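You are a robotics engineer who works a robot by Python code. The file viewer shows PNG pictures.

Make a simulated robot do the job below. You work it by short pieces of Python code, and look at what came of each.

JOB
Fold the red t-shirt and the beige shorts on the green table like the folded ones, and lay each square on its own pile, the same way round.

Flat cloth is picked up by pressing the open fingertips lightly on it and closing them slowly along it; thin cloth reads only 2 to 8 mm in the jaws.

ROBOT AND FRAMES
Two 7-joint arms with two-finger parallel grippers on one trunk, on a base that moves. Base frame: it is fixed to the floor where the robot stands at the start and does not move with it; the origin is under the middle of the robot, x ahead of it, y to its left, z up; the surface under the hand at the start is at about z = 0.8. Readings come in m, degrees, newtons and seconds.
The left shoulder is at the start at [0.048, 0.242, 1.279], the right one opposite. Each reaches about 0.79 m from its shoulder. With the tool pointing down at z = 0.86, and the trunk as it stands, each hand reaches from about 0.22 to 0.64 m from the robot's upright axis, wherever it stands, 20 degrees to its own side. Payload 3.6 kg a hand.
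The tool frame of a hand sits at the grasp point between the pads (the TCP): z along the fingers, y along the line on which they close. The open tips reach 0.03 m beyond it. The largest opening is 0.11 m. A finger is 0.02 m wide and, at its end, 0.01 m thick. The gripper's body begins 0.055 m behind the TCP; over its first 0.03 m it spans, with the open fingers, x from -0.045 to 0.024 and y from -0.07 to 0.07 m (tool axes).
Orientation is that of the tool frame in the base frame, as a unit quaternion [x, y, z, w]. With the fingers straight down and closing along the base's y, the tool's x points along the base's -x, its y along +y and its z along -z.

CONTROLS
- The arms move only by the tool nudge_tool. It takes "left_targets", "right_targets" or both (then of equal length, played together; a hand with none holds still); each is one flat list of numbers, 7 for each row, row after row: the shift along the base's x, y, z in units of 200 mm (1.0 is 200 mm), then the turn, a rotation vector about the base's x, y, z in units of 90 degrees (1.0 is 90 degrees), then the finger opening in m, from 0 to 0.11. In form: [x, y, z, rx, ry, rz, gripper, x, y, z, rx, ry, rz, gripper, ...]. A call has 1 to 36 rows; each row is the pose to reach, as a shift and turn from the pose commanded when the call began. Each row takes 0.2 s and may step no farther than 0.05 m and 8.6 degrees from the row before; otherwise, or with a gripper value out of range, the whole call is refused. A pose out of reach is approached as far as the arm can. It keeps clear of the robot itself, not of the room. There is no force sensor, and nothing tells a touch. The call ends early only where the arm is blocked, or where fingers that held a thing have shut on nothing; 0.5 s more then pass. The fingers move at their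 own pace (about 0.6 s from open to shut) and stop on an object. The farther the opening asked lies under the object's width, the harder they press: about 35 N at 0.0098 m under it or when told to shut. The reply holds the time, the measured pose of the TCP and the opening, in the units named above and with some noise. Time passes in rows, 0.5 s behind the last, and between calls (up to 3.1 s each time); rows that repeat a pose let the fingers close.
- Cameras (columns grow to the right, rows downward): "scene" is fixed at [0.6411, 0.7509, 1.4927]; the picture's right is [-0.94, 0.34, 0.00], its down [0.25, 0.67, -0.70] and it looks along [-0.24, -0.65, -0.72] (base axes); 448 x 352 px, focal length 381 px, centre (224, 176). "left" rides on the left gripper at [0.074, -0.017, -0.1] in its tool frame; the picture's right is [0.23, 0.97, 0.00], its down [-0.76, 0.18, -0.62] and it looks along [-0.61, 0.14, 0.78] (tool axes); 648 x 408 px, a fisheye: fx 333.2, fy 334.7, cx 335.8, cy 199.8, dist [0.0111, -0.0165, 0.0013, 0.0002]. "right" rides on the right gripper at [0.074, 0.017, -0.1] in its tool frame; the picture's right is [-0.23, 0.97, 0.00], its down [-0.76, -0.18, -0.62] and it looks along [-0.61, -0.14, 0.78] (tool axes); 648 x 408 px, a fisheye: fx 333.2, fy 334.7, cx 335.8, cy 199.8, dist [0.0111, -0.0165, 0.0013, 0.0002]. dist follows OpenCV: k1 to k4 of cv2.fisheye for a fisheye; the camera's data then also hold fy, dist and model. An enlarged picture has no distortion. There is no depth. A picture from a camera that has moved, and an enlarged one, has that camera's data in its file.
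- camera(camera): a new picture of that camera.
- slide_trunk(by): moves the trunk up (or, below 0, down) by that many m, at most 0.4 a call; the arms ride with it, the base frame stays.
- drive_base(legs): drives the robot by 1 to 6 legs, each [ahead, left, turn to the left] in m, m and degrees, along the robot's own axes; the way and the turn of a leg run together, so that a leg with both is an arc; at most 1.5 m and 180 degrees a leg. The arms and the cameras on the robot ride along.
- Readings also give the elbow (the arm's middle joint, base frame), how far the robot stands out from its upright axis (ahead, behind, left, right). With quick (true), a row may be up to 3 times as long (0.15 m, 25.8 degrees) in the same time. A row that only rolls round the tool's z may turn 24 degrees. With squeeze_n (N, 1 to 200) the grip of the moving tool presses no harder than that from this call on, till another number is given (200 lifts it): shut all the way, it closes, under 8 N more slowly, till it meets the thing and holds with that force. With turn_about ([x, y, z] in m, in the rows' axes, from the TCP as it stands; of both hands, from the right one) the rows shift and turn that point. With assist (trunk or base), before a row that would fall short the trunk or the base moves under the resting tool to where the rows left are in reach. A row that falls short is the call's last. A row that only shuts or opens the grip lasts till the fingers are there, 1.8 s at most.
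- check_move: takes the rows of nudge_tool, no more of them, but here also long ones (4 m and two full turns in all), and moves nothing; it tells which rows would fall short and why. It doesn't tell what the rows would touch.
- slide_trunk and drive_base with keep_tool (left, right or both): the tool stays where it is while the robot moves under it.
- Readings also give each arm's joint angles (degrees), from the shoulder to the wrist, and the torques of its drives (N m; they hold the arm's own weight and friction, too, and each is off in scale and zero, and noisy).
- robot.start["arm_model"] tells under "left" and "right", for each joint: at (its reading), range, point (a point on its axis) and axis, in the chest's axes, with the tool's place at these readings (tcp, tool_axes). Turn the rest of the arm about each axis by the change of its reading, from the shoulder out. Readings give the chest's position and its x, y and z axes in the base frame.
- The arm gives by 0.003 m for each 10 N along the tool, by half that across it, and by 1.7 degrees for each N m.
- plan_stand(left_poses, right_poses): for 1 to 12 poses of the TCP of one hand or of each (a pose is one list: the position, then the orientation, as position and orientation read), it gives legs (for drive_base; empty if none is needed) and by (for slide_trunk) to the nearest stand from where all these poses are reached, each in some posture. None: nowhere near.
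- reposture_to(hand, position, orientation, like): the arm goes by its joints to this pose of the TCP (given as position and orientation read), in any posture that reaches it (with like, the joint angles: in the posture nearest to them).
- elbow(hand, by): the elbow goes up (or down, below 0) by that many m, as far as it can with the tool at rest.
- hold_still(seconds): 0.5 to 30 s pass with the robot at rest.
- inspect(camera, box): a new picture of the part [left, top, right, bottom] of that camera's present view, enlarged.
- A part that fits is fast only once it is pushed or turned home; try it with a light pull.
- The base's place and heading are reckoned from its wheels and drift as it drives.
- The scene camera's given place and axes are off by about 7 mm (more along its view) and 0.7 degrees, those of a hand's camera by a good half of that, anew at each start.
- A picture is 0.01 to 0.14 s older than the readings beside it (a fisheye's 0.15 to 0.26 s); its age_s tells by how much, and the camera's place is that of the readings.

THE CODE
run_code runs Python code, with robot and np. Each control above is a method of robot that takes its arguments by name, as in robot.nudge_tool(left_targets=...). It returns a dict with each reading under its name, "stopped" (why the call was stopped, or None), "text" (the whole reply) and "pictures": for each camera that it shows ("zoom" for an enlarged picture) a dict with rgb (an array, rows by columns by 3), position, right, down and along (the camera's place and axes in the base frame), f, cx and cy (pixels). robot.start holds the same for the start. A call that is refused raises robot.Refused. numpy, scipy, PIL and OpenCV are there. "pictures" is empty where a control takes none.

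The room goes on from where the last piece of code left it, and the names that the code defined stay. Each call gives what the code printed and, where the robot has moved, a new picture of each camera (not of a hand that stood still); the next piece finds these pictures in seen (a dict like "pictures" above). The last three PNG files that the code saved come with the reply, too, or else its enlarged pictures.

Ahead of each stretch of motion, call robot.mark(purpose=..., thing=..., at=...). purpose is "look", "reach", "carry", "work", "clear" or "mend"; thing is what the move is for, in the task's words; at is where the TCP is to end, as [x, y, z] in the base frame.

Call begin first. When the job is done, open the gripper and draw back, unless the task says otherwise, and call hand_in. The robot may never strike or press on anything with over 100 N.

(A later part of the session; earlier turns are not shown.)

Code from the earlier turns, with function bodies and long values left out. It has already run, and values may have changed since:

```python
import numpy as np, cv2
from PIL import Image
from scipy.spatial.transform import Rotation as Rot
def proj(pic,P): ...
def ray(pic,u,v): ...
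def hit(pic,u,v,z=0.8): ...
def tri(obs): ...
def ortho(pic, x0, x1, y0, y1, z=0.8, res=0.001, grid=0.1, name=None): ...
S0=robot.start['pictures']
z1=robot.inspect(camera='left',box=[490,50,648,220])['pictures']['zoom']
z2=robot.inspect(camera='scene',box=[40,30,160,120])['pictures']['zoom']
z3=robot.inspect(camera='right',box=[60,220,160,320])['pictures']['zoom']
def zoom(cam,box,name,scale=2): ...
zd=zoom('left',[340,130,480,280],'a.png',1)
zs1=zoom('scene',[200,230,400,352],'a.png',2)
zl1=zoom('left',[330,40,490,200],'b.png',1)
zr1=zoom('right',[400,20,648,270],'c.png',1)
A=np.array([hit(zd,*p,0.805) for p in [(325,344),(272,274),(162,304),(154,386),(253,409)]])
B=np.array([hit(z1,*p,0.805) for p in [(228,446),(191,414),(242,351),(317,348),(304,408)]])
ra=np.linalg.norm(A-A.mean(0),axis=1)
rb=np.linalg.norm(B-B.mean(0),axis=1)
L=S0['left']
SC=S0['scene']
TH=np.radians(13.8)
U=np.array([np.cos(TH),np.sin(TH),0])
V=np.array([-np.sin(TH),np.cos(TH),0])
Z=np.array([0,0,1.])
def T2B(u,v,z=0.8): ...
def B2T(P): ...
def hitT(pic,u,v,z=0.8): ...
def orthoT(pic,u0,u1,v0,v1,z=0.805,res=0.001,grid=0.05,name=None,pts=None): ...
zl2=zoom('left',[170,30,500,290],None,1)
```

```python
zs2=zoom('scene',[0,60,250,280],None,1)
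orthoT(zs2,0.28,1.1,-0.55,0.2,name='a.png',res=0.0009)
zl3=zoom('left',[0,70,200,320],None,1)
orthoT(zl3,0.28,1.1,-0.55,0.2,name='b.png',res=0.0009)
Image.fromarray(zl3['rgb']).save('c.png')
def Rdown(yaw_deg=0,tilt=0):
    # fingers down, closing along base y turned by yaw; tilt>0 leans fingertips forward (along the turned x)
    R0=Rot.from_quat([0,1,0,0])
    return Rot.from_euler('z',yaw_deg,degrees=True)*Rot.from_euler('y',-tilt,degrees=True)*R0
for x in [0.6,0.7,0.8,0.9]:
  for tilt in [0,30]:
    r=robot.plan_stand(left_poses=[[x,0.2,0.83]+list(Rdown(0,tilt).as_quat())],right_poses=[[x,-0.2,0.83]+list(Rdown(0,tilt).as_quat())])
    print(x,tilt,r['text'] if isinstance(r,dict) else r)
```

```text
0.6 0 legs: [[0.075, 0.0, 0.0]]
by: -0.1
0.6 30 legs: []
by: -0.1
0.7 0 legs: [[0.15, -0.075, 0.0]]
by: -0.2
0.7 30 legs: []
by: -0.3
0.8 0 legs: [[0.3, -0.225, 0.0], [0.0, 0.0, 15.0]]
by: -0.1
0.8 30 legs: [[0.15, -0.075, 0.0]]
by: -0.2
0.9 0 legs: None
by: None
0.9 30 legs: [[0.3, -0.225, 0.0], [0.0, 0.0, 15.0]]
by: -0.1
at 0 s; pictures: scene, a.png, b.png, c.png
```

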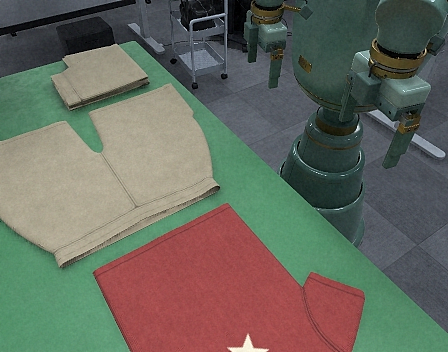

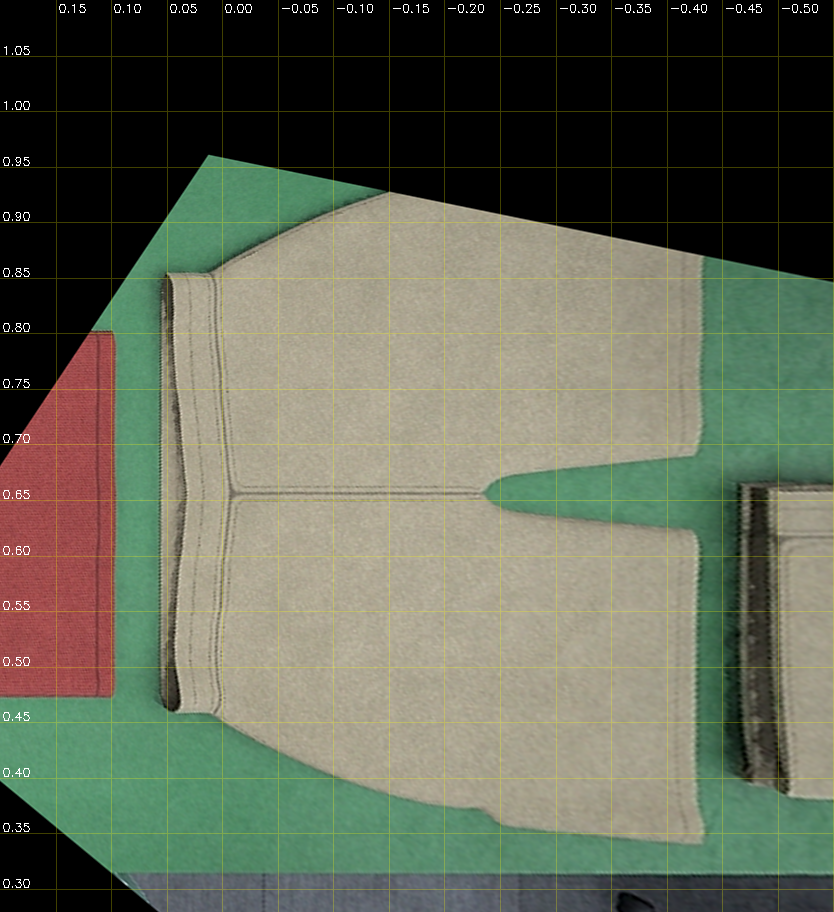

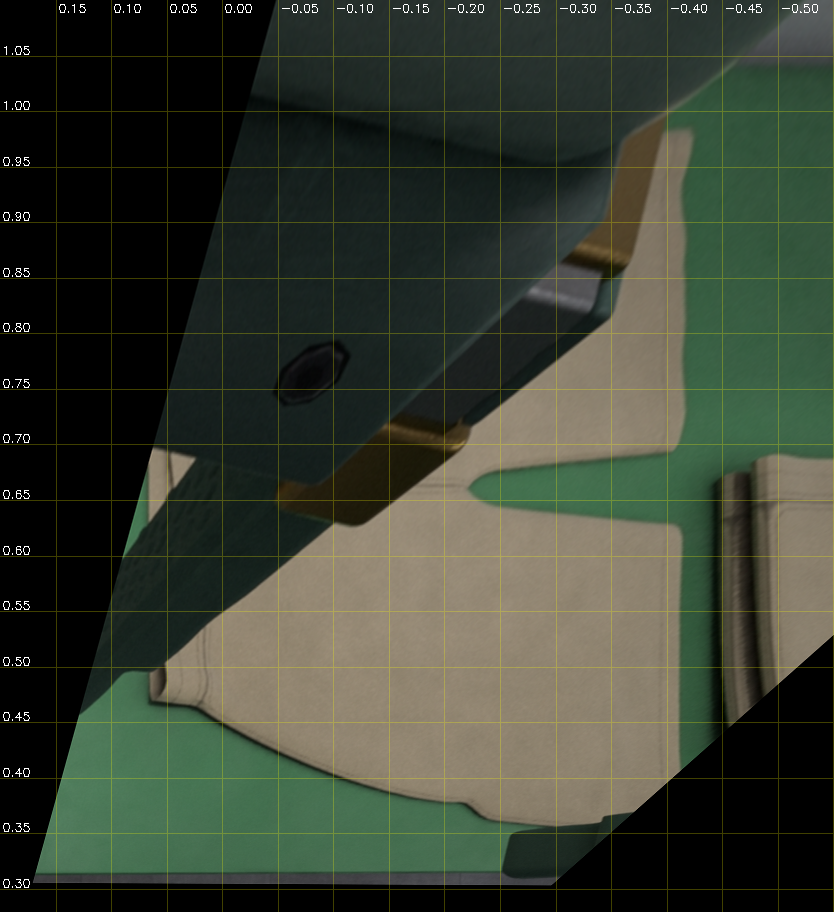

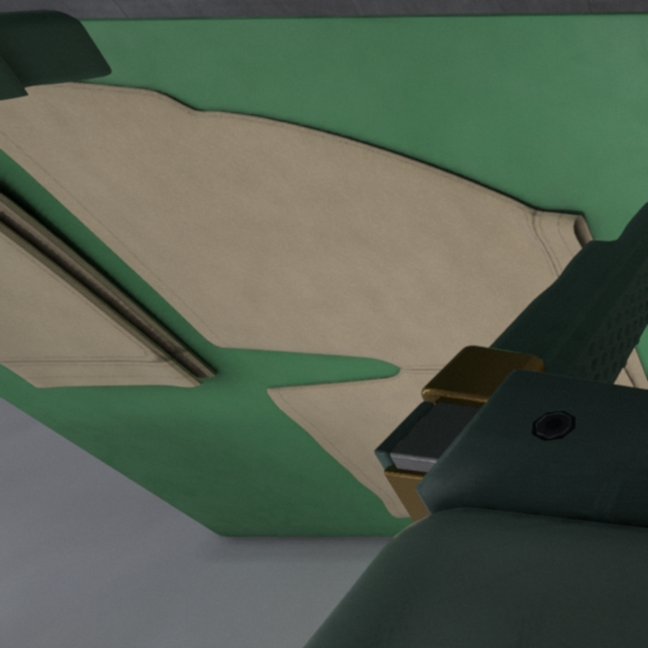

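```python
zz=zoom('scene',[230,0,448,260],None,1)
print({a:(b if a!='rgb' else b.shape) for a,b in zz.items()})
im=cv2.resize(zz['rgb'],None,fx=2.5,fy=2.5,interpolation=cv2.INTER_CUBIC)
for z in np.arange(0.2,1.25,0.1):
    p=proj(zz,np.array([0,0,z]))*2.5; 
    cv2.circle(im,(int(p[0]),int(p[1])),3,(255,255,0),-1); cv2.putText(im,f'{z:.1f}',(int(p[0])+5,int(p[1])),0,0.5,(255,255,0),1)
    for r in (0.1,0.15):
        a=np.linspace(0,2*np.pi,60); P=np.stack([r*np.cos(a),r*np.sin(a),np.full_like(a,z)],-1)
        if round(z*10)%2==0:
            q=(proj(zz,P)*2.5).astype(np.int32); cv2.polylines(im,[q],True,(255,80,80) if r==0.1 else (80,160,255),1)
Image.fromarray(im).save('a.png')
print(hit(SC,430,150,0),hit(SC,447,340,0))
zr2=zoom('right',[0,0,330,300],'b.png',1)
zl4=zoom('left',[560,0,648,330],'c.png',1)
```

```text
{'position': array([0.6411, 0.7509, 1.4927]), 'right': array([-0.9397,  0.3419,  0.    ]), 'down': array([ 0.2455,  0.6748, -0.696 ]), 'along': array([-0.2379, -0.654 , -0.7181]), 'f': 516.2, 'cx': 144.7, 'cy': 238.3, 'age_s': 0.051, 'rgb': (352, 448, 3)}
[-1.05565575 -0.39604274  0.        ] [-0.35928666  0.51058123  0.        ]
at 0 s; pictures: a.png, b.png, c.png
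```

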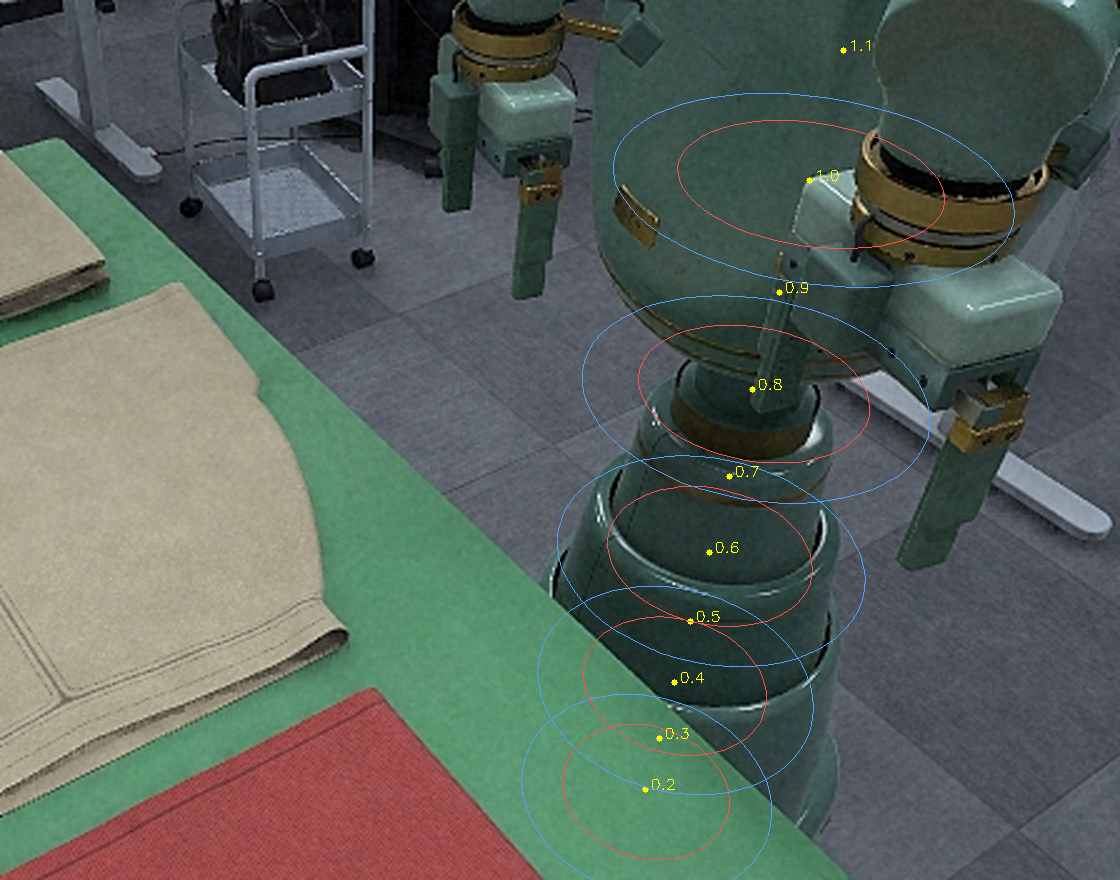

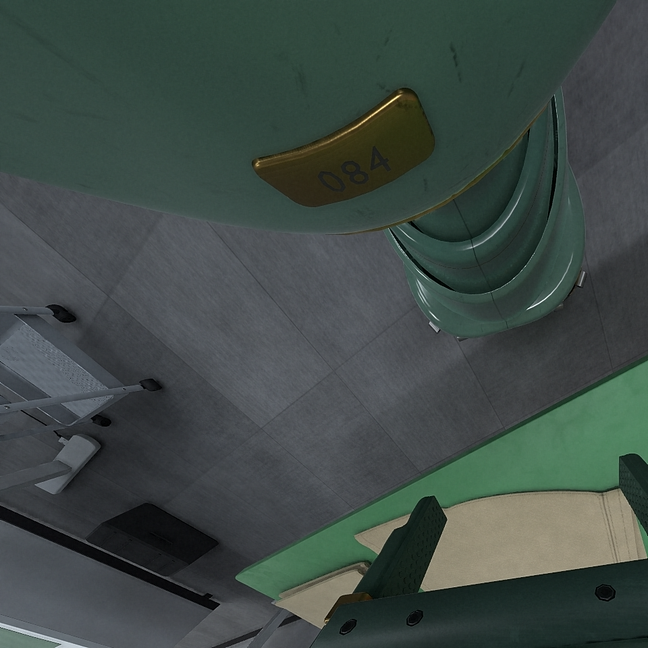

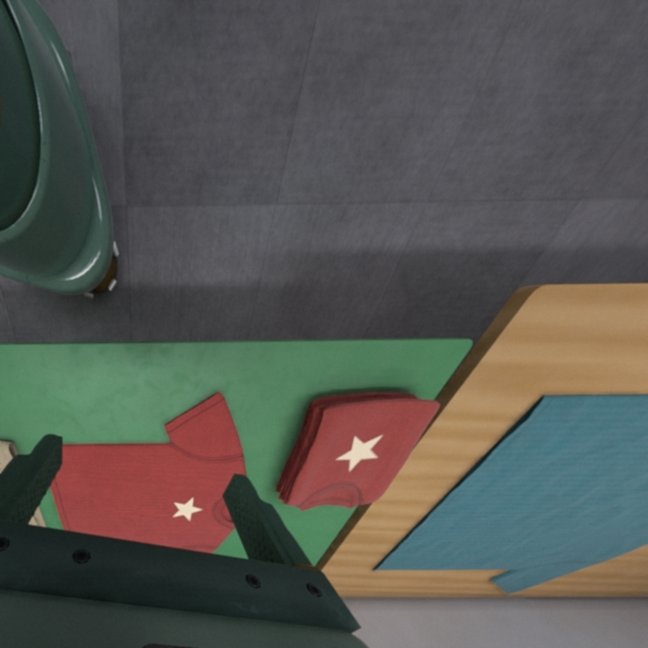

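```python
AM=robot.start['arm_model']
def fk(side,q):
    m=AM[side]; R=np.eye(3); t=np.zeros(3); pts=[];axs=[]
    for i in range(7):
        p=np.array(m['point'][i]); a=np.array(m['axis'][i]); a=a/np.linalg.norm(a)
        pts.append(R@p+t); axs.append(R@a)
        Ri=Rot.from_rotvec(a*np.radians(q[i]-m['at'][i])).as_matrix()
        t=R@(p-Ri@p)+t; R=R@Ri
    tcp=R@np.array(m['tcp'])+t; TA=R@np.array(m['tool_axes']).T
    return tcp,TA,np.array(pts),np.array(axs)
def ik(side,q0,p,Rm,it=150):
    q=np.array(q0,float); rg=np.array(AM[side]['range'])
    for k in range(it):
        t,TA,pts,axs=fk(side,q)
        e=np.r_[p-t,0.2*Rot.from_matrix(Rm@TA.T).as_rotvec()]
        if np.linalg.norm(e)<3e-4: break
        J=np.vstack([np.cross(axs,t-pts).T,0.2*axs.T])
        free=np.ones(7)
        for _ in range(3):
            Jf=J*free
            dq=np.degrees(Jf.T@np.linalg.solve(Jf@Jf.T+1e-4*np.eye(6),e))
            m=np.abs(dq).max()
            if m>10: dq*=10/m
            bad=((q+dq<rg[:,0]+2)|(q+dq>rg[:,1]-2))&(free>0)
            if not bad.any(): break
            free[bad]=0
        q=np.clip(q+dq,rg[:,0]+2,rg[:,1]-2)
    return q,np.linalg.norm(e),pts[3]
CH=np.array(robot.start['chest axes']).T; CP=np.array(robot.start['chest position'])
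def RT(yaw=0,lean_u=0,lean_v=0):
    # tool down, closing along table v at yaw 0; lean_u>0: tips point away from robot; lean_v>0: tips point to the left
    return Rot.from_euler('z',TH)*Rot.from_euler('x',lean_v,degrees=True)*Rot.from_euler('y',-lean_u,degrees=True)*Rot.from_euler('z',yaw,degrees=True)*Rot.from_quat([0,1,0,0])
def sim(side,q0,poses,stand,by):
    # poses: list of (uvz,Rot); stand=(u,v,heading rel. table)
    Rb=Rot.from_euler('z',TH+np.radians(stand[2])).as_matrix(); o=T2B(stand[0],stand[1],0)
    q=q0; out=[]
    for p,R in poses:
        pb=Rb.T@(T2B(*p)-o); pc=CH.T@(pb-CP-[0,0,by]); Rc=CH.T@Rb.T@R.as_matrix()
        q,e,el=ik(side,q,pc,Rc); out.append((q.round(0),round(e,3),(CH@el+CP+[0,0,by]).round(2)))
    return out
for by in (-0.1,-0.2):
  for side,v,yaw in (('left',0.52,-90),('right',0.12,90),('right',0.12,-90)):
    print(by,side,yaw)
    ps=[((0.45,v,0.95),RT(yaw/2)),((0.553,v,0.83),RT(yaw)),((0.5,v,1.05),RT(yaw)),((0.35,v,1.21),RT(yaw)),((0.55,v,1.0),RT(yaw)),((0.69,v,0.835),RT(yaw))]
    for o in sim(side,AM[side]['at'],ps,(0.08,0.32,0),by): print('   ',o)
```

```text
-0.1 left -90
    (array([-53., 141.,  42., 125., 116., -65.,  46.]), np.float64(0.0), array([0.27, 0.42, 1.3 ]))
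    (array([-64., 143.,  34., 108., 106., -42., -19.]), np.float64(0.063), array([0.3 , 0.42, 1.25]))
    (array([-41., 145.,  44., 113., 141., -76., -13.]), np.float64(0.0), array([0.25, 0.41, 1.35]))
    (array([-20., 124.,  65., 136., 155., -99.,  16.]), np.float64(0.059), array([0.12, 0.48, 1.38]))
    (array([-62., 142.,  59., 102., 131., -85.,  -9.]), np.float64(0.0), array([0.29, 0.41, 1.27]))
    (array([-62., 142.,  35.,  96., 115., -38., -36.]), np.float64(0.136), array([0.29, 0.42, 1.26]))
-0.1 right 90
    (array([ 128.,   38., -139.,  125.,  -99.,   64., -169.]), np.float64(0.0), array([ 0.27, -0.42,  1.3 ]))
    (array([ 103.,   30., -139.,  111., -141.,   50., -169.]), np.float64(0.089), array([ 0.33, -0.38,  1.2 ]))
    (array([ 143.,   29., -139.,  137., -116.,   58., -169.]), np.float64(0.114), array([ 0.25, -0.38,  1.38]))
    (array([ 105.,   37.,  -42.,  142.,  -91.,  128., -169.]), np.float64(0.149), array([ 0.27, -0.44,  1.28]))
    (array([ 134.,   26., -144.,  126., -122.,   51., -169.]), np.float64(0.11), array([ 0.28, -0.37,  1.35]))
    (array([ 103.,   22., -144.,   87., -134.,   31., -169.]), np.float64(0.12), array([ 0.34, -0.34,  1.2 ]))
-0.1 right -90
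    (array([  93.,   51.,  -96.,  125., -127.,  102.,  -92.]), np.float64(0.0), array([ 0.26, -0.47,  1.17]))
    (array([  75.,   39.,  -92.,   93., -133.,   92.,  -61.]), np.float64(0.0), array([ 0.29, -0.42,  1.09]))
    (array([ 101.,   47.,  -86.,  113., -123.,  118.,  -63.]), np.float64(0.0), array([ 0.28, -0.45,  1.21]))
    (array([ 122.,   51.,  -70.,  128., -103.,  140.,  -56.]), np.float64(0.0), array([ 0.24, -0.47,  1.29]))
    (array([  95.,   43.,  -89.,  102., -125.,  111.,  -67.]), np.float64(0.0), array([ 0.3 , -0.43,  1.18]))
    (array([  79.,   15.,  -90.,   39., -123.,   91.,  -91.]), np.float64(0.0), array([ 0.35, -0.29,  1.1 ]))
-0.2 left -90
    (array([-32., 145.,  37., 125., 140., -68.,  34.]), np.float64(0.0), array([0.22, 0.41, 1.28]))
    (array([-62., 145.,  47., 103., 122., -67., -15.]), np.float64(0.011), array([0.3 , 0.4 , 1.17]))
    (array([-33., 144.,  51., 106., 157., -94., -10.]), np.float64(0.0), array([0.22, 0.41, 1.28]))
    (array([  2., 127.,  53., 125., 157., -98.,   7.]), np.float64(0.117), array([0.1 , 0.49, 1.27]))
    (array([-48., 144.,  58.,  98., 147., -95., -11.]), np.float64(0.0), array([0.27, 0.4 , 1.23]))
    (array([-58., 144.,  42.,  91., 126., -53., -35.]), np.float64(0.095), array([0.29, 0.41, 1.18]))
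-0.2 right 90
    (array([ 145.,   37., -137.,  133.,  -94.,   68., -160.]), np.float64(0.041), array([ 0.23, -0.41,  1.27]))
    (array([ 122.,   27., -144.,  122., -135.,   50., -160.]), np.float64(0.11), array([ 0.31, -0.37,  1.19]))
    (array([ 161.,   28., -145.,  140., -109.,   48., -168.]), np.float64(0.145), array([ 0.17, -0.33,  1.35]))
    (array([ 161.,   44., -145.,  142., -113.,   42., -168.]), np.float64(0.278), array([ 0.16, -0.45,  1.29]))
    (array([ 151.,   22., -145.,  129., -109.,   48., -168.]), np.float64(0.138), array([ 0.23, -0.37,  1.3 ]))
    (array([ 116.,   24., -145.,   98., -131.,   35., -168.]), np.float64(0.136), array([ 0.33, -0.35,  1.17]))
-0.2 right -90
    (array([ 105.,   51.,  -90.,  125., -118.,  114.,  -99.]), np.float64(0.0), array([ 0.26, -0.47,  1.12]))
    (array([  87.,   42.,  -90.,  100., -129.,  103.,  -64.]), np.float64(0.0), array([ 0.3 , -0.43,  1.05]))
    (array([ 114.,   44.,  -86.,  106., -118.,  130.,  -72.]), np.float64(0.0), array([ 0.28, -0.44,  1.16]))
    (array([ 141.,   45.,  -79.,  110., -106.,  155.,  -76.]), np.float64(0.0), array([ 0.21, -0.44,  1.26]))
    (array([ 108.,   41.,  -88.,   98., -121.,  123.,  -75.]), np.float64(0.0), array([ 0.29, -0.42,  1.14]))
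    (array([  89.,   20.,  -91.,   51., -124.,  102.,  -91.]), np.float64(0.0), array([ 0.35, -0.32,  1.05]))
at 0 s; pictures: none, as the robot has not moved
```

```python
rng=np.random.default_rng(0)
def tochest(p,R,stand,by):
    Rb=Rot.from_euler('z',TH+np.radians(stand[2])).as_matrix(); o=T2B(stand[0],stand[1],0)
    pb=Rb.T@(T2B(*p)-o); return CH.T@(pb-CP-[0,0,by]), CH.T@Rb.T@R.as_matrix()
def sols(side,p,R,stand,by,n=40):
    pc,Rc=tochest(p,R,stand,by); rg=np.array(AM[side]['range']); out=[]
    for i in range(n):
        q,e,el=ik(side,rng.uniform(rg[:,0]*0.8,rg[:,1]*0.8),pc,Rc,80)
        if e<1e-3: out.append((q.round(0),(CH@el+CP+[0,0,by]).round(2),np.minimum(q-rg[:,0],rg[:,1]-q).min().round(0)))
    return sorted(out,key=lambda o:-o[2])
for side,v,yaw in (('left',0.52,-90),('right',0.12,90)):
    print(side)
    for o in sols(side,(0.553,v,0.83),RT(yaw),(0.08,0.32,0),-0.1)[:14]: print('  ',o)
```

```text
left
   (array([  46.,   30.,  -48.,   93.,   94., -127.,   -2.]), array([0.25, 0.38, 0.98]), np.float64(37.0))
   (array([  89.,   37., -111.,   93.,  105.,  -77.,  -10.]), array([0.31, 0.41, 1.14]), np.float64(36.0))
   (array([  56.,   36.,  -64.,   93., -157.,  113.,  102.]), array([0.27, 0.4 , 1.02]), np.float64(7.0))
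   (array([  30.,  -17.,   10.,   93.,   44., -154.,  -36.]), array([0.2 , 0.16, 0.92]), np.float64(6.0))
   (array([  56.,   35.,  -63.,   93., -158.,  114.,  102.]), array([0.27, 0.4 , 1.02]), np.float64(6.0))
   (array([  32.,    8.,  -16.,   93.,   85., -158.,   -2.]), array([0.21, 0.28, 0.92]), np.float64(6.0))
   (array([  30.,  -13.,    6.,   93.,   53., -158.,  -28.]), array([0.2 , 0.17, 0.92]), np.float64(6.0))
   (array([ 30., -14.,   7.,  93.,  94., 158.,  13.]), array([0.2 , 0.17, 0.92]), np.float64(6.0))
   (array([  55.,   35.,  -63.,   93., -159.,  114.,  101.]), array([0.26, 0.4 , 1.02]), np.float64(5.0))
   (array([  31.,    8.,  -16.,   93.,   85., -159.,   -3.]), array([0.21, 0.28, 0.92]), np.float64(5.0))
   (array([  31.,  -19.,   12.,   93.,   39., -152.,  -40.]), array([0.2 , 0.15, 0.93]), np.float64(4.0))
   (array([  31.,  -19.,   12.,   93.,   39., -152.,  -40.]), array([0.2 , 0.15, 0.93]), np.float64(4.0))
   (array([ 108.,   24., -144.,   93.,  -87.,   50.,  133.]), array([0.34, 0.35, 1.23]), np.float64(3.0))
   (array([  54.,   35.,  -61.,   93., -161.,  116.,  100.]), array([0.26, 0.4 , 1.01]), np.float64(3.0))
right
   (array([ 75.,  39., -91.,  93., 101., -92.,  -7.]), array([ 0.29, -0.42,  1.09]), np.float64(51.0))
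   (array([ 79.,  39., -97.,  93., 102., -88.,  -7.]), array([ 0.3 , -0.41,  1.11]), np.float64(50.0))
   (array([  85.,   38., -106.,   93.,  104.,  -81.,   -9.]), array([ 0.31, -0.41,  1.13]), np.float64(41.0))
   (array([  85.,   38., -107.,   93.,  104.,  -81.,   -9.]), array([ 0.31, -0.41,  1.13]), np.float64(40.0))
   (array([  46.,   30.,  -48.,   93.,   94., -126.,   -2.]), array([ 0.25, -0.38,  0.98]), np.float64(38.0))
   (array([  43.,   28.,  -44.,   93.,   93., -131.,   -2.]), array([ 0.24, -0.37,  0.97]), np.float64(33.0))
   (array([  94.,   35., -120.,   93.,  108.,  -71.,  -12.]), array([ 0.32, -0.4 ,  1.16]), np.float64(27.0))
   (array([  70.,   39.,  -84.,   93., -139.,   98.,  115.]), array([ 0.29, -0.41,  1.07]), np.float64(25.0))
   (array([  68.,   39.,  -81.,   93., -142.,  100.,  113.]), array([ 0.28, -0.41,  1.07]), np.float64(22.0))
   (array([  63.,   38.,  -74.,   93., -148.,  105.,  109.]), array([ 0.28, -0.41,  1.05]), np.float64(16.0))
   (array([  61.,   37.,  -72.,   93., -150.,  107.,  108.]), array([ 0.27, -0.41,  1.04]), np.float64(14.0))
   (array([ 34.,  15., -24.,  93., 143., 151.,  53.]), array([ 0.22, -0.31,  0.93]), np.float64(13.0))
   (array([  30.,  -16.,   10.,   93.,   45., -155.,  -35.]), array([ 0.2 , -0.16,  0.92]), np.float64(7.0))
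   (array([ 30., -14.,   7.,  93.,  94., 157.,  13.]), array([ 0.2 , -0.17,  0.92]), np.float64(7.0))
at 0 s; pictures: none, as the robot has not moved
```

```python
STATE=dict(robot.start)
def upd(r):
    global STATE
    for k,v in r.items():
        if k not in('pictures',): STATE[k]=v
    if r.get('stopped'): print('STOPPED',r['stopped'])
    return r
def leg_to(u,v,hd=0):
    x,y,h=STATE['robot x, y, heading']; d=T2B(u,v,0)[:2]-np.array([x,y]); th=np.degrees(TH)+hd-h
    a=np.radians(h+th/2); s=np.sinc(np.radians(th/2)/np.pi)
    return [float((np.cos(a)*d[0]+np.sin(a)*d[1])/s),float((-np.sin(a)*d[0]+np.cos(a)*d[1])/s),float(th)]
good=[80,39,-97,93,102,-88,-7]
for side,v,yaw in (('left',0.52,-90),('right',0.12,90)):
    ps=[((0.553,v,0.83),RT(yaw)),((0.5,v,1.05),RT(yaw)),((0.34,v,1.2),RT(yaw)),((0.55,v,1.0),RT(yaw)),((0.71,v,0.835),RT(yaw))]
    for o in sim(side,good,ps,(0.095,0.32,0),-0.12): print('   ',o)
lg=leg_to(0.095,0.32); print(lg)
robot.mark(purpose='reach',thing='red t-shirt',at=list(T2B(0.553,0.52,0.83)))
r=upd(robot.drive_base(legs=[lg])); print(r['text'])
```

```text
(array([ 81.,  41., -98.,  99., 104., -90.,  -4.]), np.float64(0.0), array([0.29, 0.43, 1.1 ]))
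    (array([ 112.,   48.,  -96.,  116.,  140., -112.,   14.]), np.float64(0.0), array([0.27, 0.45, 1.23]))
    (array([ 165.,   53., -116.,  138.,  160.,  -96.,   14.]), np.float64(0.055), array([0.13, 0.47, 1.35]))
    (array([ 124.,   38., -123.,  105.,  134.,  -85.,   -9.]), np.float64(0.0), array([0.28, 0.42, 1.27]))
    (array([  89.,   13., -116.,   39.,  132.,  -82.,  -42.]), np.float64(0.0), array([0.35, 0.29, 1.12]))
    (array([ 81.,  41., -98.,  99., 104., -90.,  -4.]), np.float64(0.0), array([ 0.29, -0.43,  1.1 ]))
    (array([ 112.,   48.,  -96.,  116.,  140., -112.,   14.]), np.float64(0.0), array([ 0.27, -0.45,  1.23]))
    (array([ 165.,   53., -116.,  138.,  160.,  -96.,   14.]), np.float64(0.055), array([ 0.13, -0.47,  1.35]))
    (array([ 124.,   38., -123.,  105.,  134.,  -85.,   -8.]), np.float64(0.0), array([ 0.28, -0.42,  1.27]))
    (array([  89.,   13., -116.,   39.,  132.,  -82.,  -42.]), np.float64(0.0), array([ 0.36, -0.29,  1.12]))
[0.05839099910489092, 0.32967643396140334, 13.700000000000001]
time: 2.7
left_position: [0.1901, 0.7748, 1.1264]
left_orientation: [-0.125, 0.992, 0.0, 0.001]
left_width: 0.1101
left_joint angles: [15.1, 127.2, -23.2, 137.4, 129.3, -67.9, 49.1]
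left_joint torques: [3.84, 9.9, 4.44, -2.69, -0.09, 0.09, 0.05]
left_elbow: [-0.058, 0.8191, 1.4601]
right_position: [0.2916, 0.4255, 1.0495]
right_orientation: [-0.118, 0.993, 0.003, 0.002]
right_width: 0.1101
right_joint angles: [93.0, 6.3, -96.5, 117.2, -126.4, 102.0, -100.2]
right_joint torques: [18.24, -1.38, 8.7, 0.81, 0.02, 0.1, -0.24]
right_elbow: [0.431, 0.173, 1.268]
trunk travel left (down, up): [-0.394, 0.369]
robot x, y, heading: [0.024, 0.3254, 13.7]
stands out: [0.42, 0.3, 0.57, 0.31]
chest position: [0.0492, 0.3326, 1.2803]
chest axes: [[0.9678, 0.2396, -0.0769], [-0.2403, 0.9707, 0.0006], [0.0748, 0.0179, 0.997]]
at 3 s; pictures: scene, right, left
```

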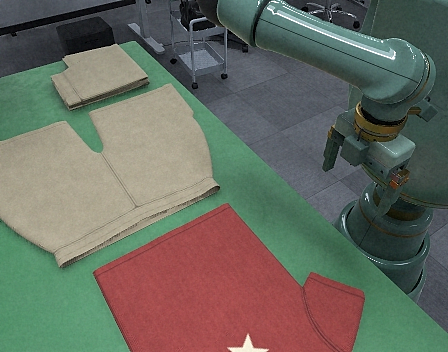

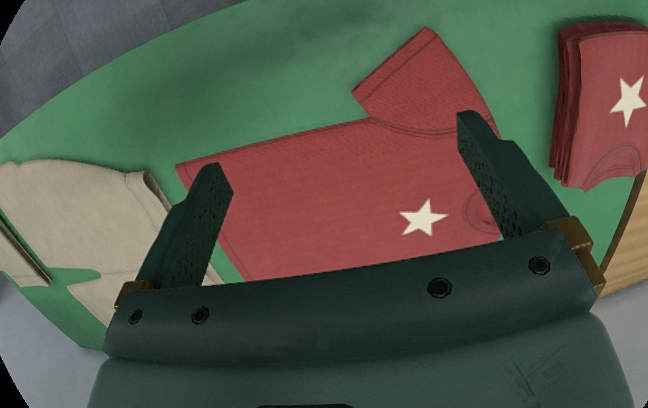

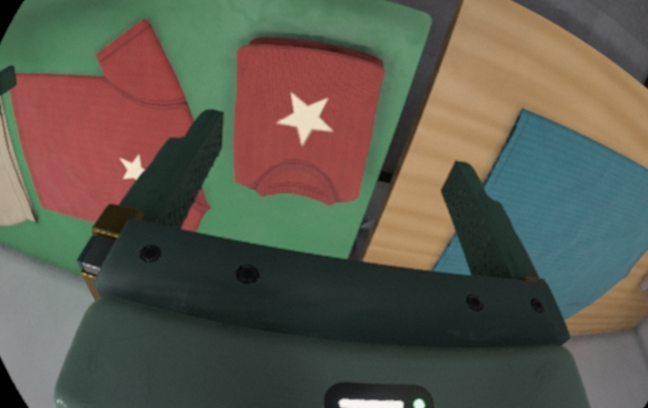

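```python
P1=dict(seen)
zp=zoom('left',[220,25,400,215],'a.png',1)
zq=zoom('right',[535,10,648,200],'b.png',1)
orthoT(zp,0.3,0.65,0.5,0.85,z=0.858,res=0.0005,name='c.png')
def stand():
    x,y,h=STATE['robot x, y, heading']; t=B2T(np.array([x,y,0.])); return (t[0],t[1],h-np.degrees(TH))
print(stand())
for by in (0,-0.05,-0.1):
  for lean in (0,15,30):
    a=sim('left',good,[((0.553,0.52,0.83),RT(-90)),((0.5,0.52,1.05),RT(-90,lean/2)),((0.35,0.52,1.2),RT(-90,lean)),((0.55,0.52,1.0),RT(-90,lean/2)),((0.71,0.52,0.835),RT(-90))],stand(),by)
    print(by,lean,a[2],a[4])
```

```text
(np.float64(0.10092600981390148), np.float64(0.31028229170070964), np.float64(-0.10000000000000142))
0 0 (array([ 115.,   57.,  -83.,  139.,  162., -121.,   37.]), np.float64(0.026), array([0.23, 0.49, 1.35])) (array([ 69.,  -1., -65.,   5.,  83., -77., -62.]), np.float64(0.012), array([0.33, 0.23, 1.14]))
0 15 (array([ 112.,   52.,  -77.,  135.,  162., -129.,   43.]), np.float64(0.074), array([0.25, 0.47, 1.35])) (array([ 67.,   3., -64.,  13.,  82., -79., -58.]), np.float64(0.011), array([0.33, 0.23, 1.15]))
0 30 (array([ 105.,   49.,  -65.,  140.,  162., -141.,   59.]), np.float64(0.089), array([0.27, 0.46, 1.33])) (array([ 64.,   2., -37.,  16.,  57., -84., -57.]), np.float64(0.012), array([0.34, 0.22, 1.16]))
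-0.05 0 (array([ 166.,   51., -129.,  142.,  155.,  -88.,    7.]), np.float64(0.025), array([0.13, 0.47, 1.43])) (array([  80.,    8., -119.,   26.,  134.,  -76.,  -52.]), np.float64(0.0), array([0.35, 0.26, 1.14]))
-0.05 15 (array([ 151.,   53., -107.,  135.,  162., -108.,   22.]), np.float64(0.05), array([0.17, 0.47, 1.4 ])) (array([  77.,    9., -103.,   26.,  119.,  -80.,  -50.]), np.float64(0.0), array([0.34, 0.26, 1.13]))
-0.05 30 (array([ 127.,   53.,  -75.,  141.,  162., -128.,   47.]), np.float64(0.062), array([0.22, 0.48, 1.35])) (array([ 70.,   8., -67.,  26.,  90., -90., -47.]), np.float64(0.0), array([0.34, 0.26, 1.11]))
-0.1 0 (array([ 167.,   54., -122.,  141.,  156.,  -93.,   11.]), np.float64(0.052), array([0.12, 0.48, 1.37])) (array([  88.,   14., -119.,   41.,  132.,  -78.,  -44.]), np.float64(0.0), array([0.35, 0.29, 1.13]))
-0.1 15 (array([ 164.,   56., -111.,  142.,  156., -100.,   19.]), np.float64(0.024), array([0.13, 0.49, 1.36])) (array([  86.,   15., -113.,   41.,  127.,  -81.,  -42.]), np.float64(0.0), array([0.35, 0.3 , 1.13]))
-0.1 30 (array([ 152.,   56.,  -91.,  140.,  162., -116.,   33.]), np.float64(0.036), array([0.15, 0.48, 1.35])) (array([ 81.,  16., -95.,  41., 114., -88., -39.]), np.float64(0.0), array([0.35, 0.3 , 1.1 ]))
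at 3 s; pictures: a.png, b.png, c.png
```

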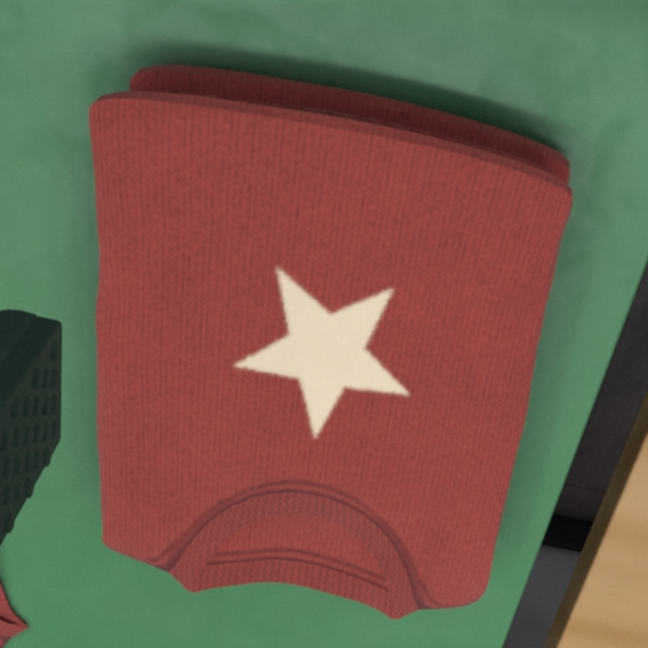

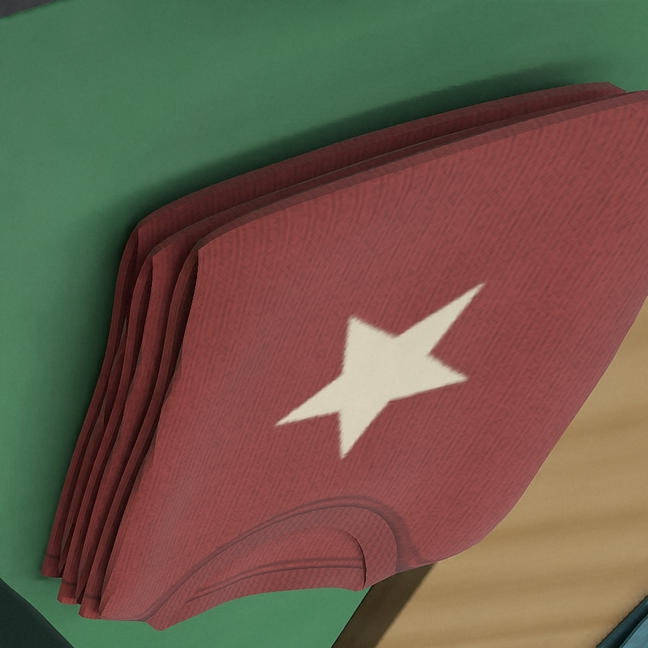

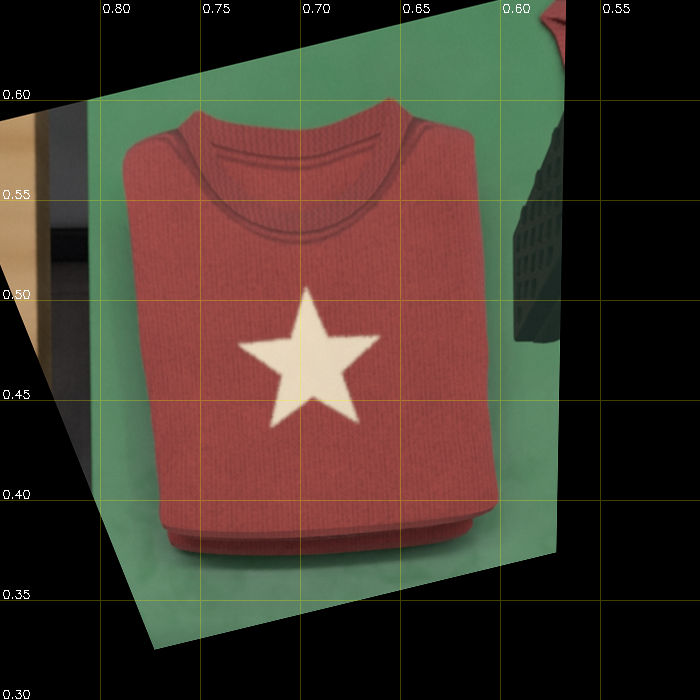

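```python
print([tri([(z1,*a),(zp,*b),(zq,*c)])[0].round(4) for a,b,c in zip([(228,446),(191,414),(242,351),(317,348),(304,408)],[(316,439),(233,366),(276,266),(395,288),(411,396)],[(342,460),(274,426),(349,315),(486,282),(469,379)])])
st=stand()
for by in (-0.12,):
  for side,v,yaw in (('left',0.52,-90),('right',0.12,90)):
    a=sim(side,good,[((0.727,v,0.83),RT(yaw)),((0.72,v,1.0),RT(yaw,15)),((0.79,v,1.2),RT(yaw,40)),((0.6,v,1.0),RT(yaw,35)),((0.44,v,0.835),RT(yaw,30))],st,by)
    for o in a: print(side,by,o)
qL=sim('left',good,[((0.69,0.52,1.08),RT(-90))],st,0)[0]; qR=sim('right',good,[((0.69,0.12,1.08),RT(90))],st,0)[0]
print(qL,qR)
```

```text
[array([0.3303, 0.7995, 0.8542]), array([0.315 , 0.7564, 0.8532]), array([0.2689, 0.7562, 0.8524]), array([0.2556, 0.7997, 0.8545]), array([0.2926, 0.8256, 0.8556])]
left -0.12 (array([ 81.,  11., -89.,  29., 112., -92., -44.]), np.float64(0.0), array([0.35, 0.27, 1.09]))
left -0.12 (array([ 97.,  30., -89.,  71., 111., -97., -20.]), np.float64(0.0), array([0.33, 0.37, 1.17]))
left -0.12 (array([110.,  25., -82.,  58., 100., -92., -28.]), np.float64(0.0), array([0.33, 0.35, 1.24]))
left -0.12 (array([ 97.,  52., -94., 122.,  84., -91.,  12.]), np.float64(0.0), array([0.26, 0.47, 1.17]))
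left -0.12 (array([  73.,   57., -110.,  141.,   51.,  -95.,   36.]), np.float64(0.0), array([0.22, 0.49, 1.08]))
right -0.12 (array([ 81.,   8., -89.,  26., 112., -92., -43.]), np.float64(0.0), array([ 0.35, -0.25,  1.09]))
right -0.12 (array([ 97.,  28., -90.,  70., 111., -97., -18.]), np.float64(0.0), array([ 0.34, -0.36,  1.17]))
right -0.12 (array([111.,  22., -82.,  57.,  99., -92., -27.]), np.float64(0.0), array([ 0.33, -0.33,  1.25]))
right -0.12 (array([ 98.,  48., -95., 121.,  84., -92.,  15.]), np.float64(0.0), array([ 0.28, -0.46,  1.17]))
right -0.12 (array([  75.,   51., -111.,  140.,   53.,  -99.,   41.]), np.float64(0.0), array([ 0.25, -0.47,  1.08]))
(array([  95.,   27.,  -92.,   63.,  125., -107.,  -20.]), np.float64(0.0), array([0.34, 0.36, 1.28])) (array([  95.,   24.,  -92.,   62.,  125., -107.,  -18.]), np.float64(0.0), array([ 0.34, -0.34,  1.28]))
at 3 s; pictures: none, as the robot has not moved
```

```python
robot.mark(purpose='reach',thing='red t-shirt',at=list(T2B(0.727,0.12,0.83)))
r=upd(robot.reposture_to(hand='right',position=list(T2B(0.69,0.12,1.08)),orientation=list(RT(90).as_quat()),like=[float(x) for x in qR[0]])); print(r['text'])
robot.mark(purpose='reach',thing='red t-shirt',at=list(T2B(0.727,0.52,0.83)))
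r=upd(robot.reposture_to(hand='left',position=list(T2B(0.69,0.52,1.08)),orientation=list(RT(-90).as_quat()),like=[float(x) for x in qL[0]])); print(r['text'])
```

```text
time: 7.8
left_position: [0.1896, 0.7758, 1.126]
left_orientation: [-0.125, 0.992, 0.0, 0.001]
left_width: 0.1101
left_joint angles: [15.2, 127.3, -23.3, 137.4, 129.5, -67.8, 48.9]
left_joint torques: [4.11, 9.45, 4.34, -2.73, -0.02, 0.09, 0.02]
left_elbow: [-0.0578, 0.8179, 1.4608]
right_position: [0.642, 0.282, 1.0798]
right_orientation: [0.786, -0.618, -0.001, 0.0]
right_width: 0.1101
right_joint angles: [94.1, 24.5, -91.2, 61.8, 124.7, -107.5, -18.2]
right_joint torques: [28.06, -1.91, 8.08, -0.21, 0.17, 0.13, -0.3]
right_elbow: [0.438, 0.075, 1.2758]
trunk travel left (down, up): [-0.394, 0.369]
robot x, y, heading: [0.024, 0.3255, 13.7]
stands out: [0.66, 0.3, 0.57, 0.41]
chest position: [0.0494, 0.3335, 1.28]
chest axes: [[0.9678, 0.2397, -0.0773], [-0.2404, 0.9707, 0.0], [0.075, 0.0186, 0.997]]
time: 11.1
left_position: [0.546, 0.6703, 1.0794]
left_orientation: [0.617, 0.787, -0.001, -0.002]
left_width: 0.1101
left_joint angles: [92.8, 25.9, -88.5, 61.8, 123.7, -109.8, -18.8]
left_joint torques: [19.08, 0.32, 5.46, -0.27, -0.02, 0.12, 0.05]
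left_elbow: [0.268, 0.75, 1.271]
right_position: [0.6419, 0.282, 1.0796]
right_orientation: [0.787, -0.617, 0.0, -0.001]
right_width: 0.1101
right_joint angles: [94.1, 24.5, -91.1, 61.9, 124.6, -107.6, -18.2]
right_joint torques: [27.42, -1.15, 8.01, 0.02, 0.04, 0.21, -0.2]
right_elbow: [0.438, 0.075, 1.2758]
trunk travel left (down, up): [-0.394, 0.369]
robot x, y, heading: [0.024, 0.3255, 13.7]
stands out: [0.66, 0.3, 0.42, 0.41]
chest position: [0.0494, 0.3337, 1.2798]
chest axes: [[0.9678, 0.2397, -0.0775], [-0.2404, 0.9707, -0.0002], [0.0752, 0.0188, 0.997]]
at 11 s; pictures: scene, right, left
```

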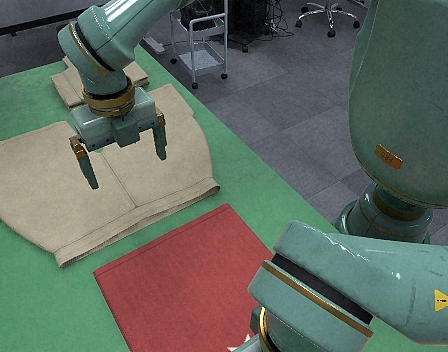

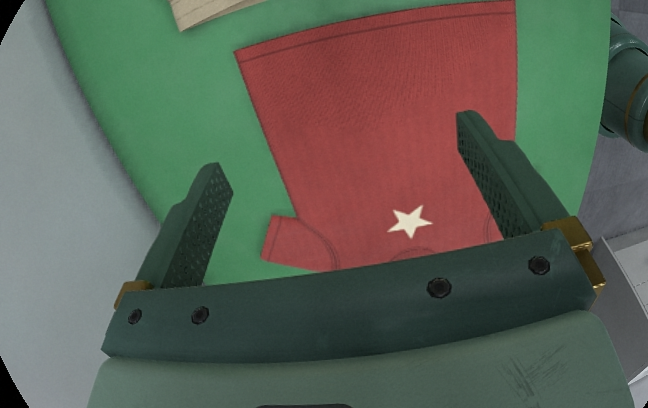

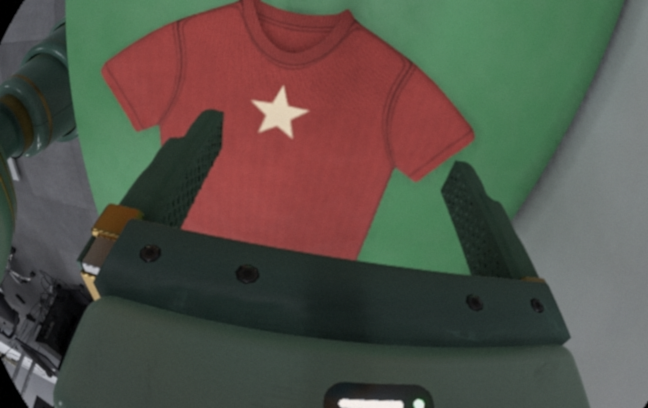

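```python
P2=dict(seen)
zL2=zoom('left',[170,0,480,190],None,1); zR2=zoom('right',[220,0,520,270],None,1)
a=orthoT(P2['left'],0.33,0.95,0.0,0.65,res=0.0008,name='a.png')
b=orthoT(P2['right'],0.33,0.95,0.0,0.65,res=0.0008,name='b.png')
def starpts(pic,thr=None):
    im=pic['rgb'].astype(int); m=((im[...,0]>185)&(im[...,1]>170)&(im[...,2]>140)&(im[...,0]-im[...,2]>15)).astype(np.uint8)
    n,lab,stt,cen=cv2.connectedComponentsWithStats(m)
    return [(cen[i].round(1),stt[i,4]) for i in range(1,n) if stt[i,4]>100]
print(starpts(zL2),starpts(zR2))
robot.mark(purpose='reach',thing='red t-shirt',at=list(T2B(0.727,0.52,0.83)))
r=upd(robot.slide_trunk(by=-0.12)); print(r['text'])
```

```text
[(array([251.9, 393.6]), np.int32(3221))] [(array([366.1, 516. ]), np.int32(1608))]
time: 13.2
left_position: [0.5464, 0.6702, 0.9609]
left_orientation: [0.616, 0.788, -0.001, -0.001]
left_width: 0.1101
left_joint angles: [92.7, 31.5, -79.0, 75.0, 121.8, -117.4, -8.0]
left_joint torques: [17.14, -0.23, 5.9, 0.11, -0.01, 0.05, 0.01]
left_elbow: [0.281, 0.7819, 1.1279]
right_position: [0.6418, 0.2809, 0.9606]
right_orientation: [0.787, -0.617, 0.001, -0.001]
right_width: 0.1101
right_joint angles: [93.0, 30.0, -79.5, 75.2, 121.5, -116.9, -6.5]
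right_joint torques: [25.57, -1.6, 8.58, 0.84, -0.03, 0.23, -0.27]
right_elbow: [0.4649, 0.052, 1.1288]
trunk travel left (down, up): [-0.274, 0.489]
robot x, y, heading: [0.0239, 0.3255, 13.7]
stands out: [0.66, 0.3, 0.45, 0.44]
chest position: [0.0818, 0.3414, 1.1608]
chest axes: [[0.9563, 0.2368, -0.1716], [-0.2404, 0.9707, 0.0], [0.1666, 0.0413, 0.9852]]
at 13 s; pictures: scene, right, left, a.png, b.png
```

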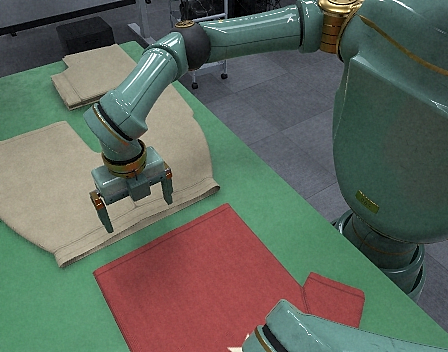

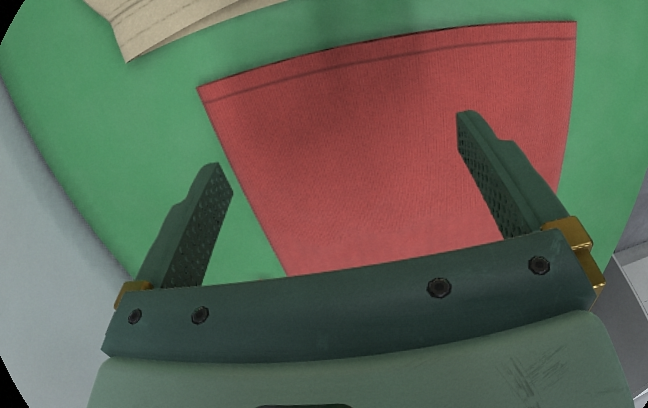

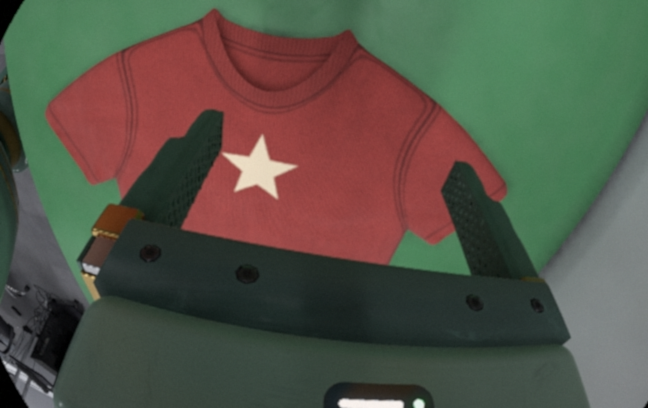

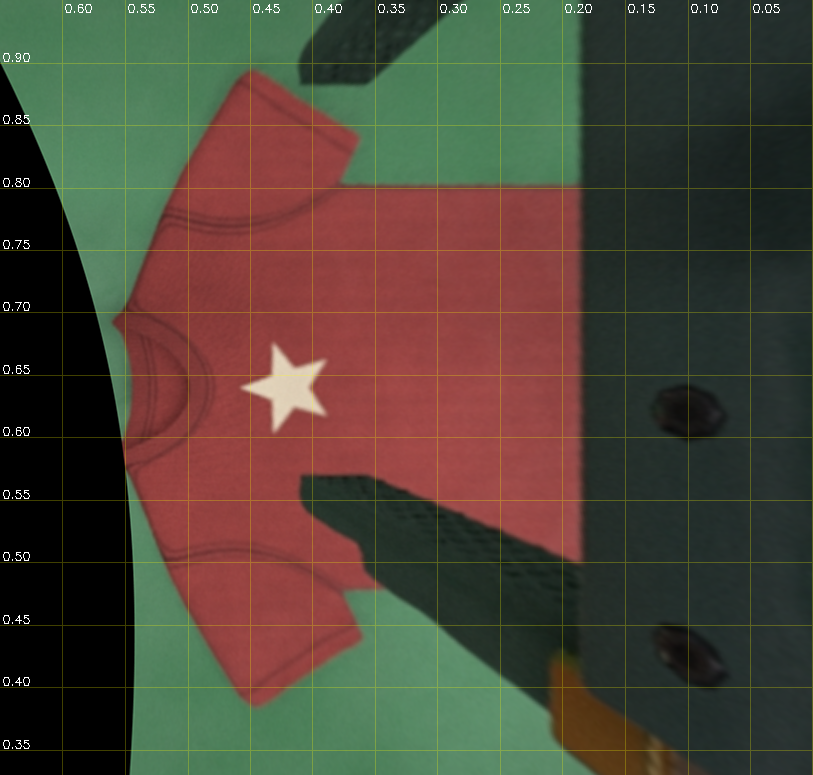

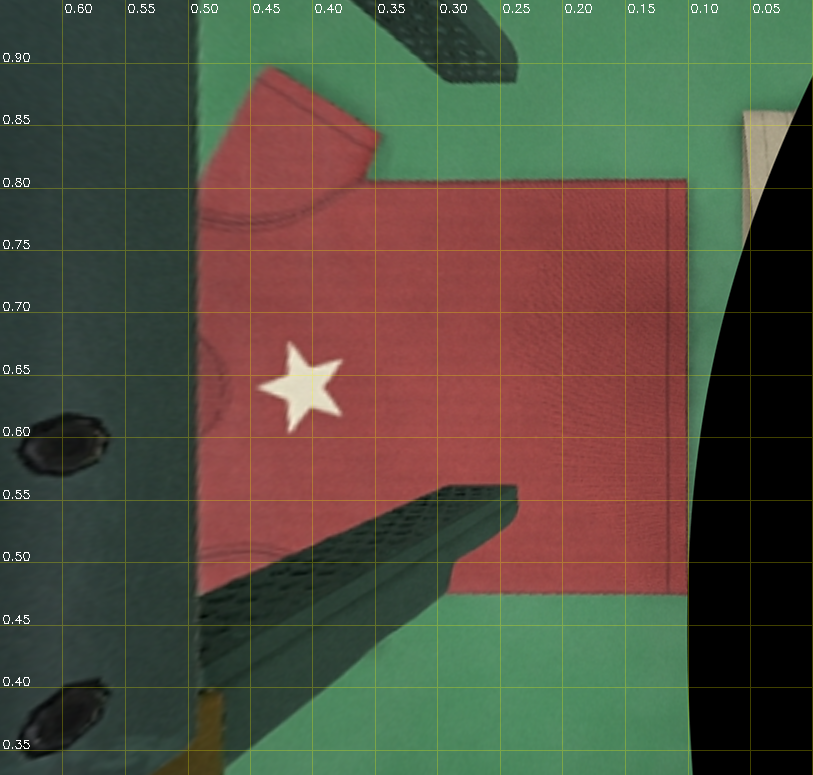

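```python
P3=dict(seen)
zL3=zoom('left',[180,0,480,220],'a.png',1); zR3=zoom('right',[180,10,600,230],'b.png',1)
zfL=zoom('left',[180,95,260,175],None,1); zfL2=zoom('left',[420,140,500,220],None,1)
zfR=zoom('right',[175,145,255,225],None,1); zfR2=zoom('right',[430,90,510,170],None,1)
def toolframe(side):
    return np.array(STATE[side+'_position']),Rot.from_quat(STATE[side+'_orientation']).as_matrix()
ims=[]
for side,zs in (('left',(zfL,zfL2)),('right',(zfR,zfR2))):
    p,Rm=toolframe(side); row=[]
    for z in zs:
        im=cv2.convertScaleAbs(z['rgb'],alpha=1.6)
        for sy in (-1,1):
            c=np.array([[x,sy*y,0.03] for x,y in ((-.01,.055),(.01,.055),(.01,.065),(-.01,.065))])
            q=proj(z,p+c@Rm.T)
            if np.abs(q).max()<2000: cv2.polylines(im,[q.astype(np.int32)],True,(255,255,0),1)
        row.append(im)
    ims.append(np.hstack(row))
Image.fromarray(np.vstack(ims)).save('c.png')
```

```text
at 13 s; pictures: a.png, b.png, c.png
```

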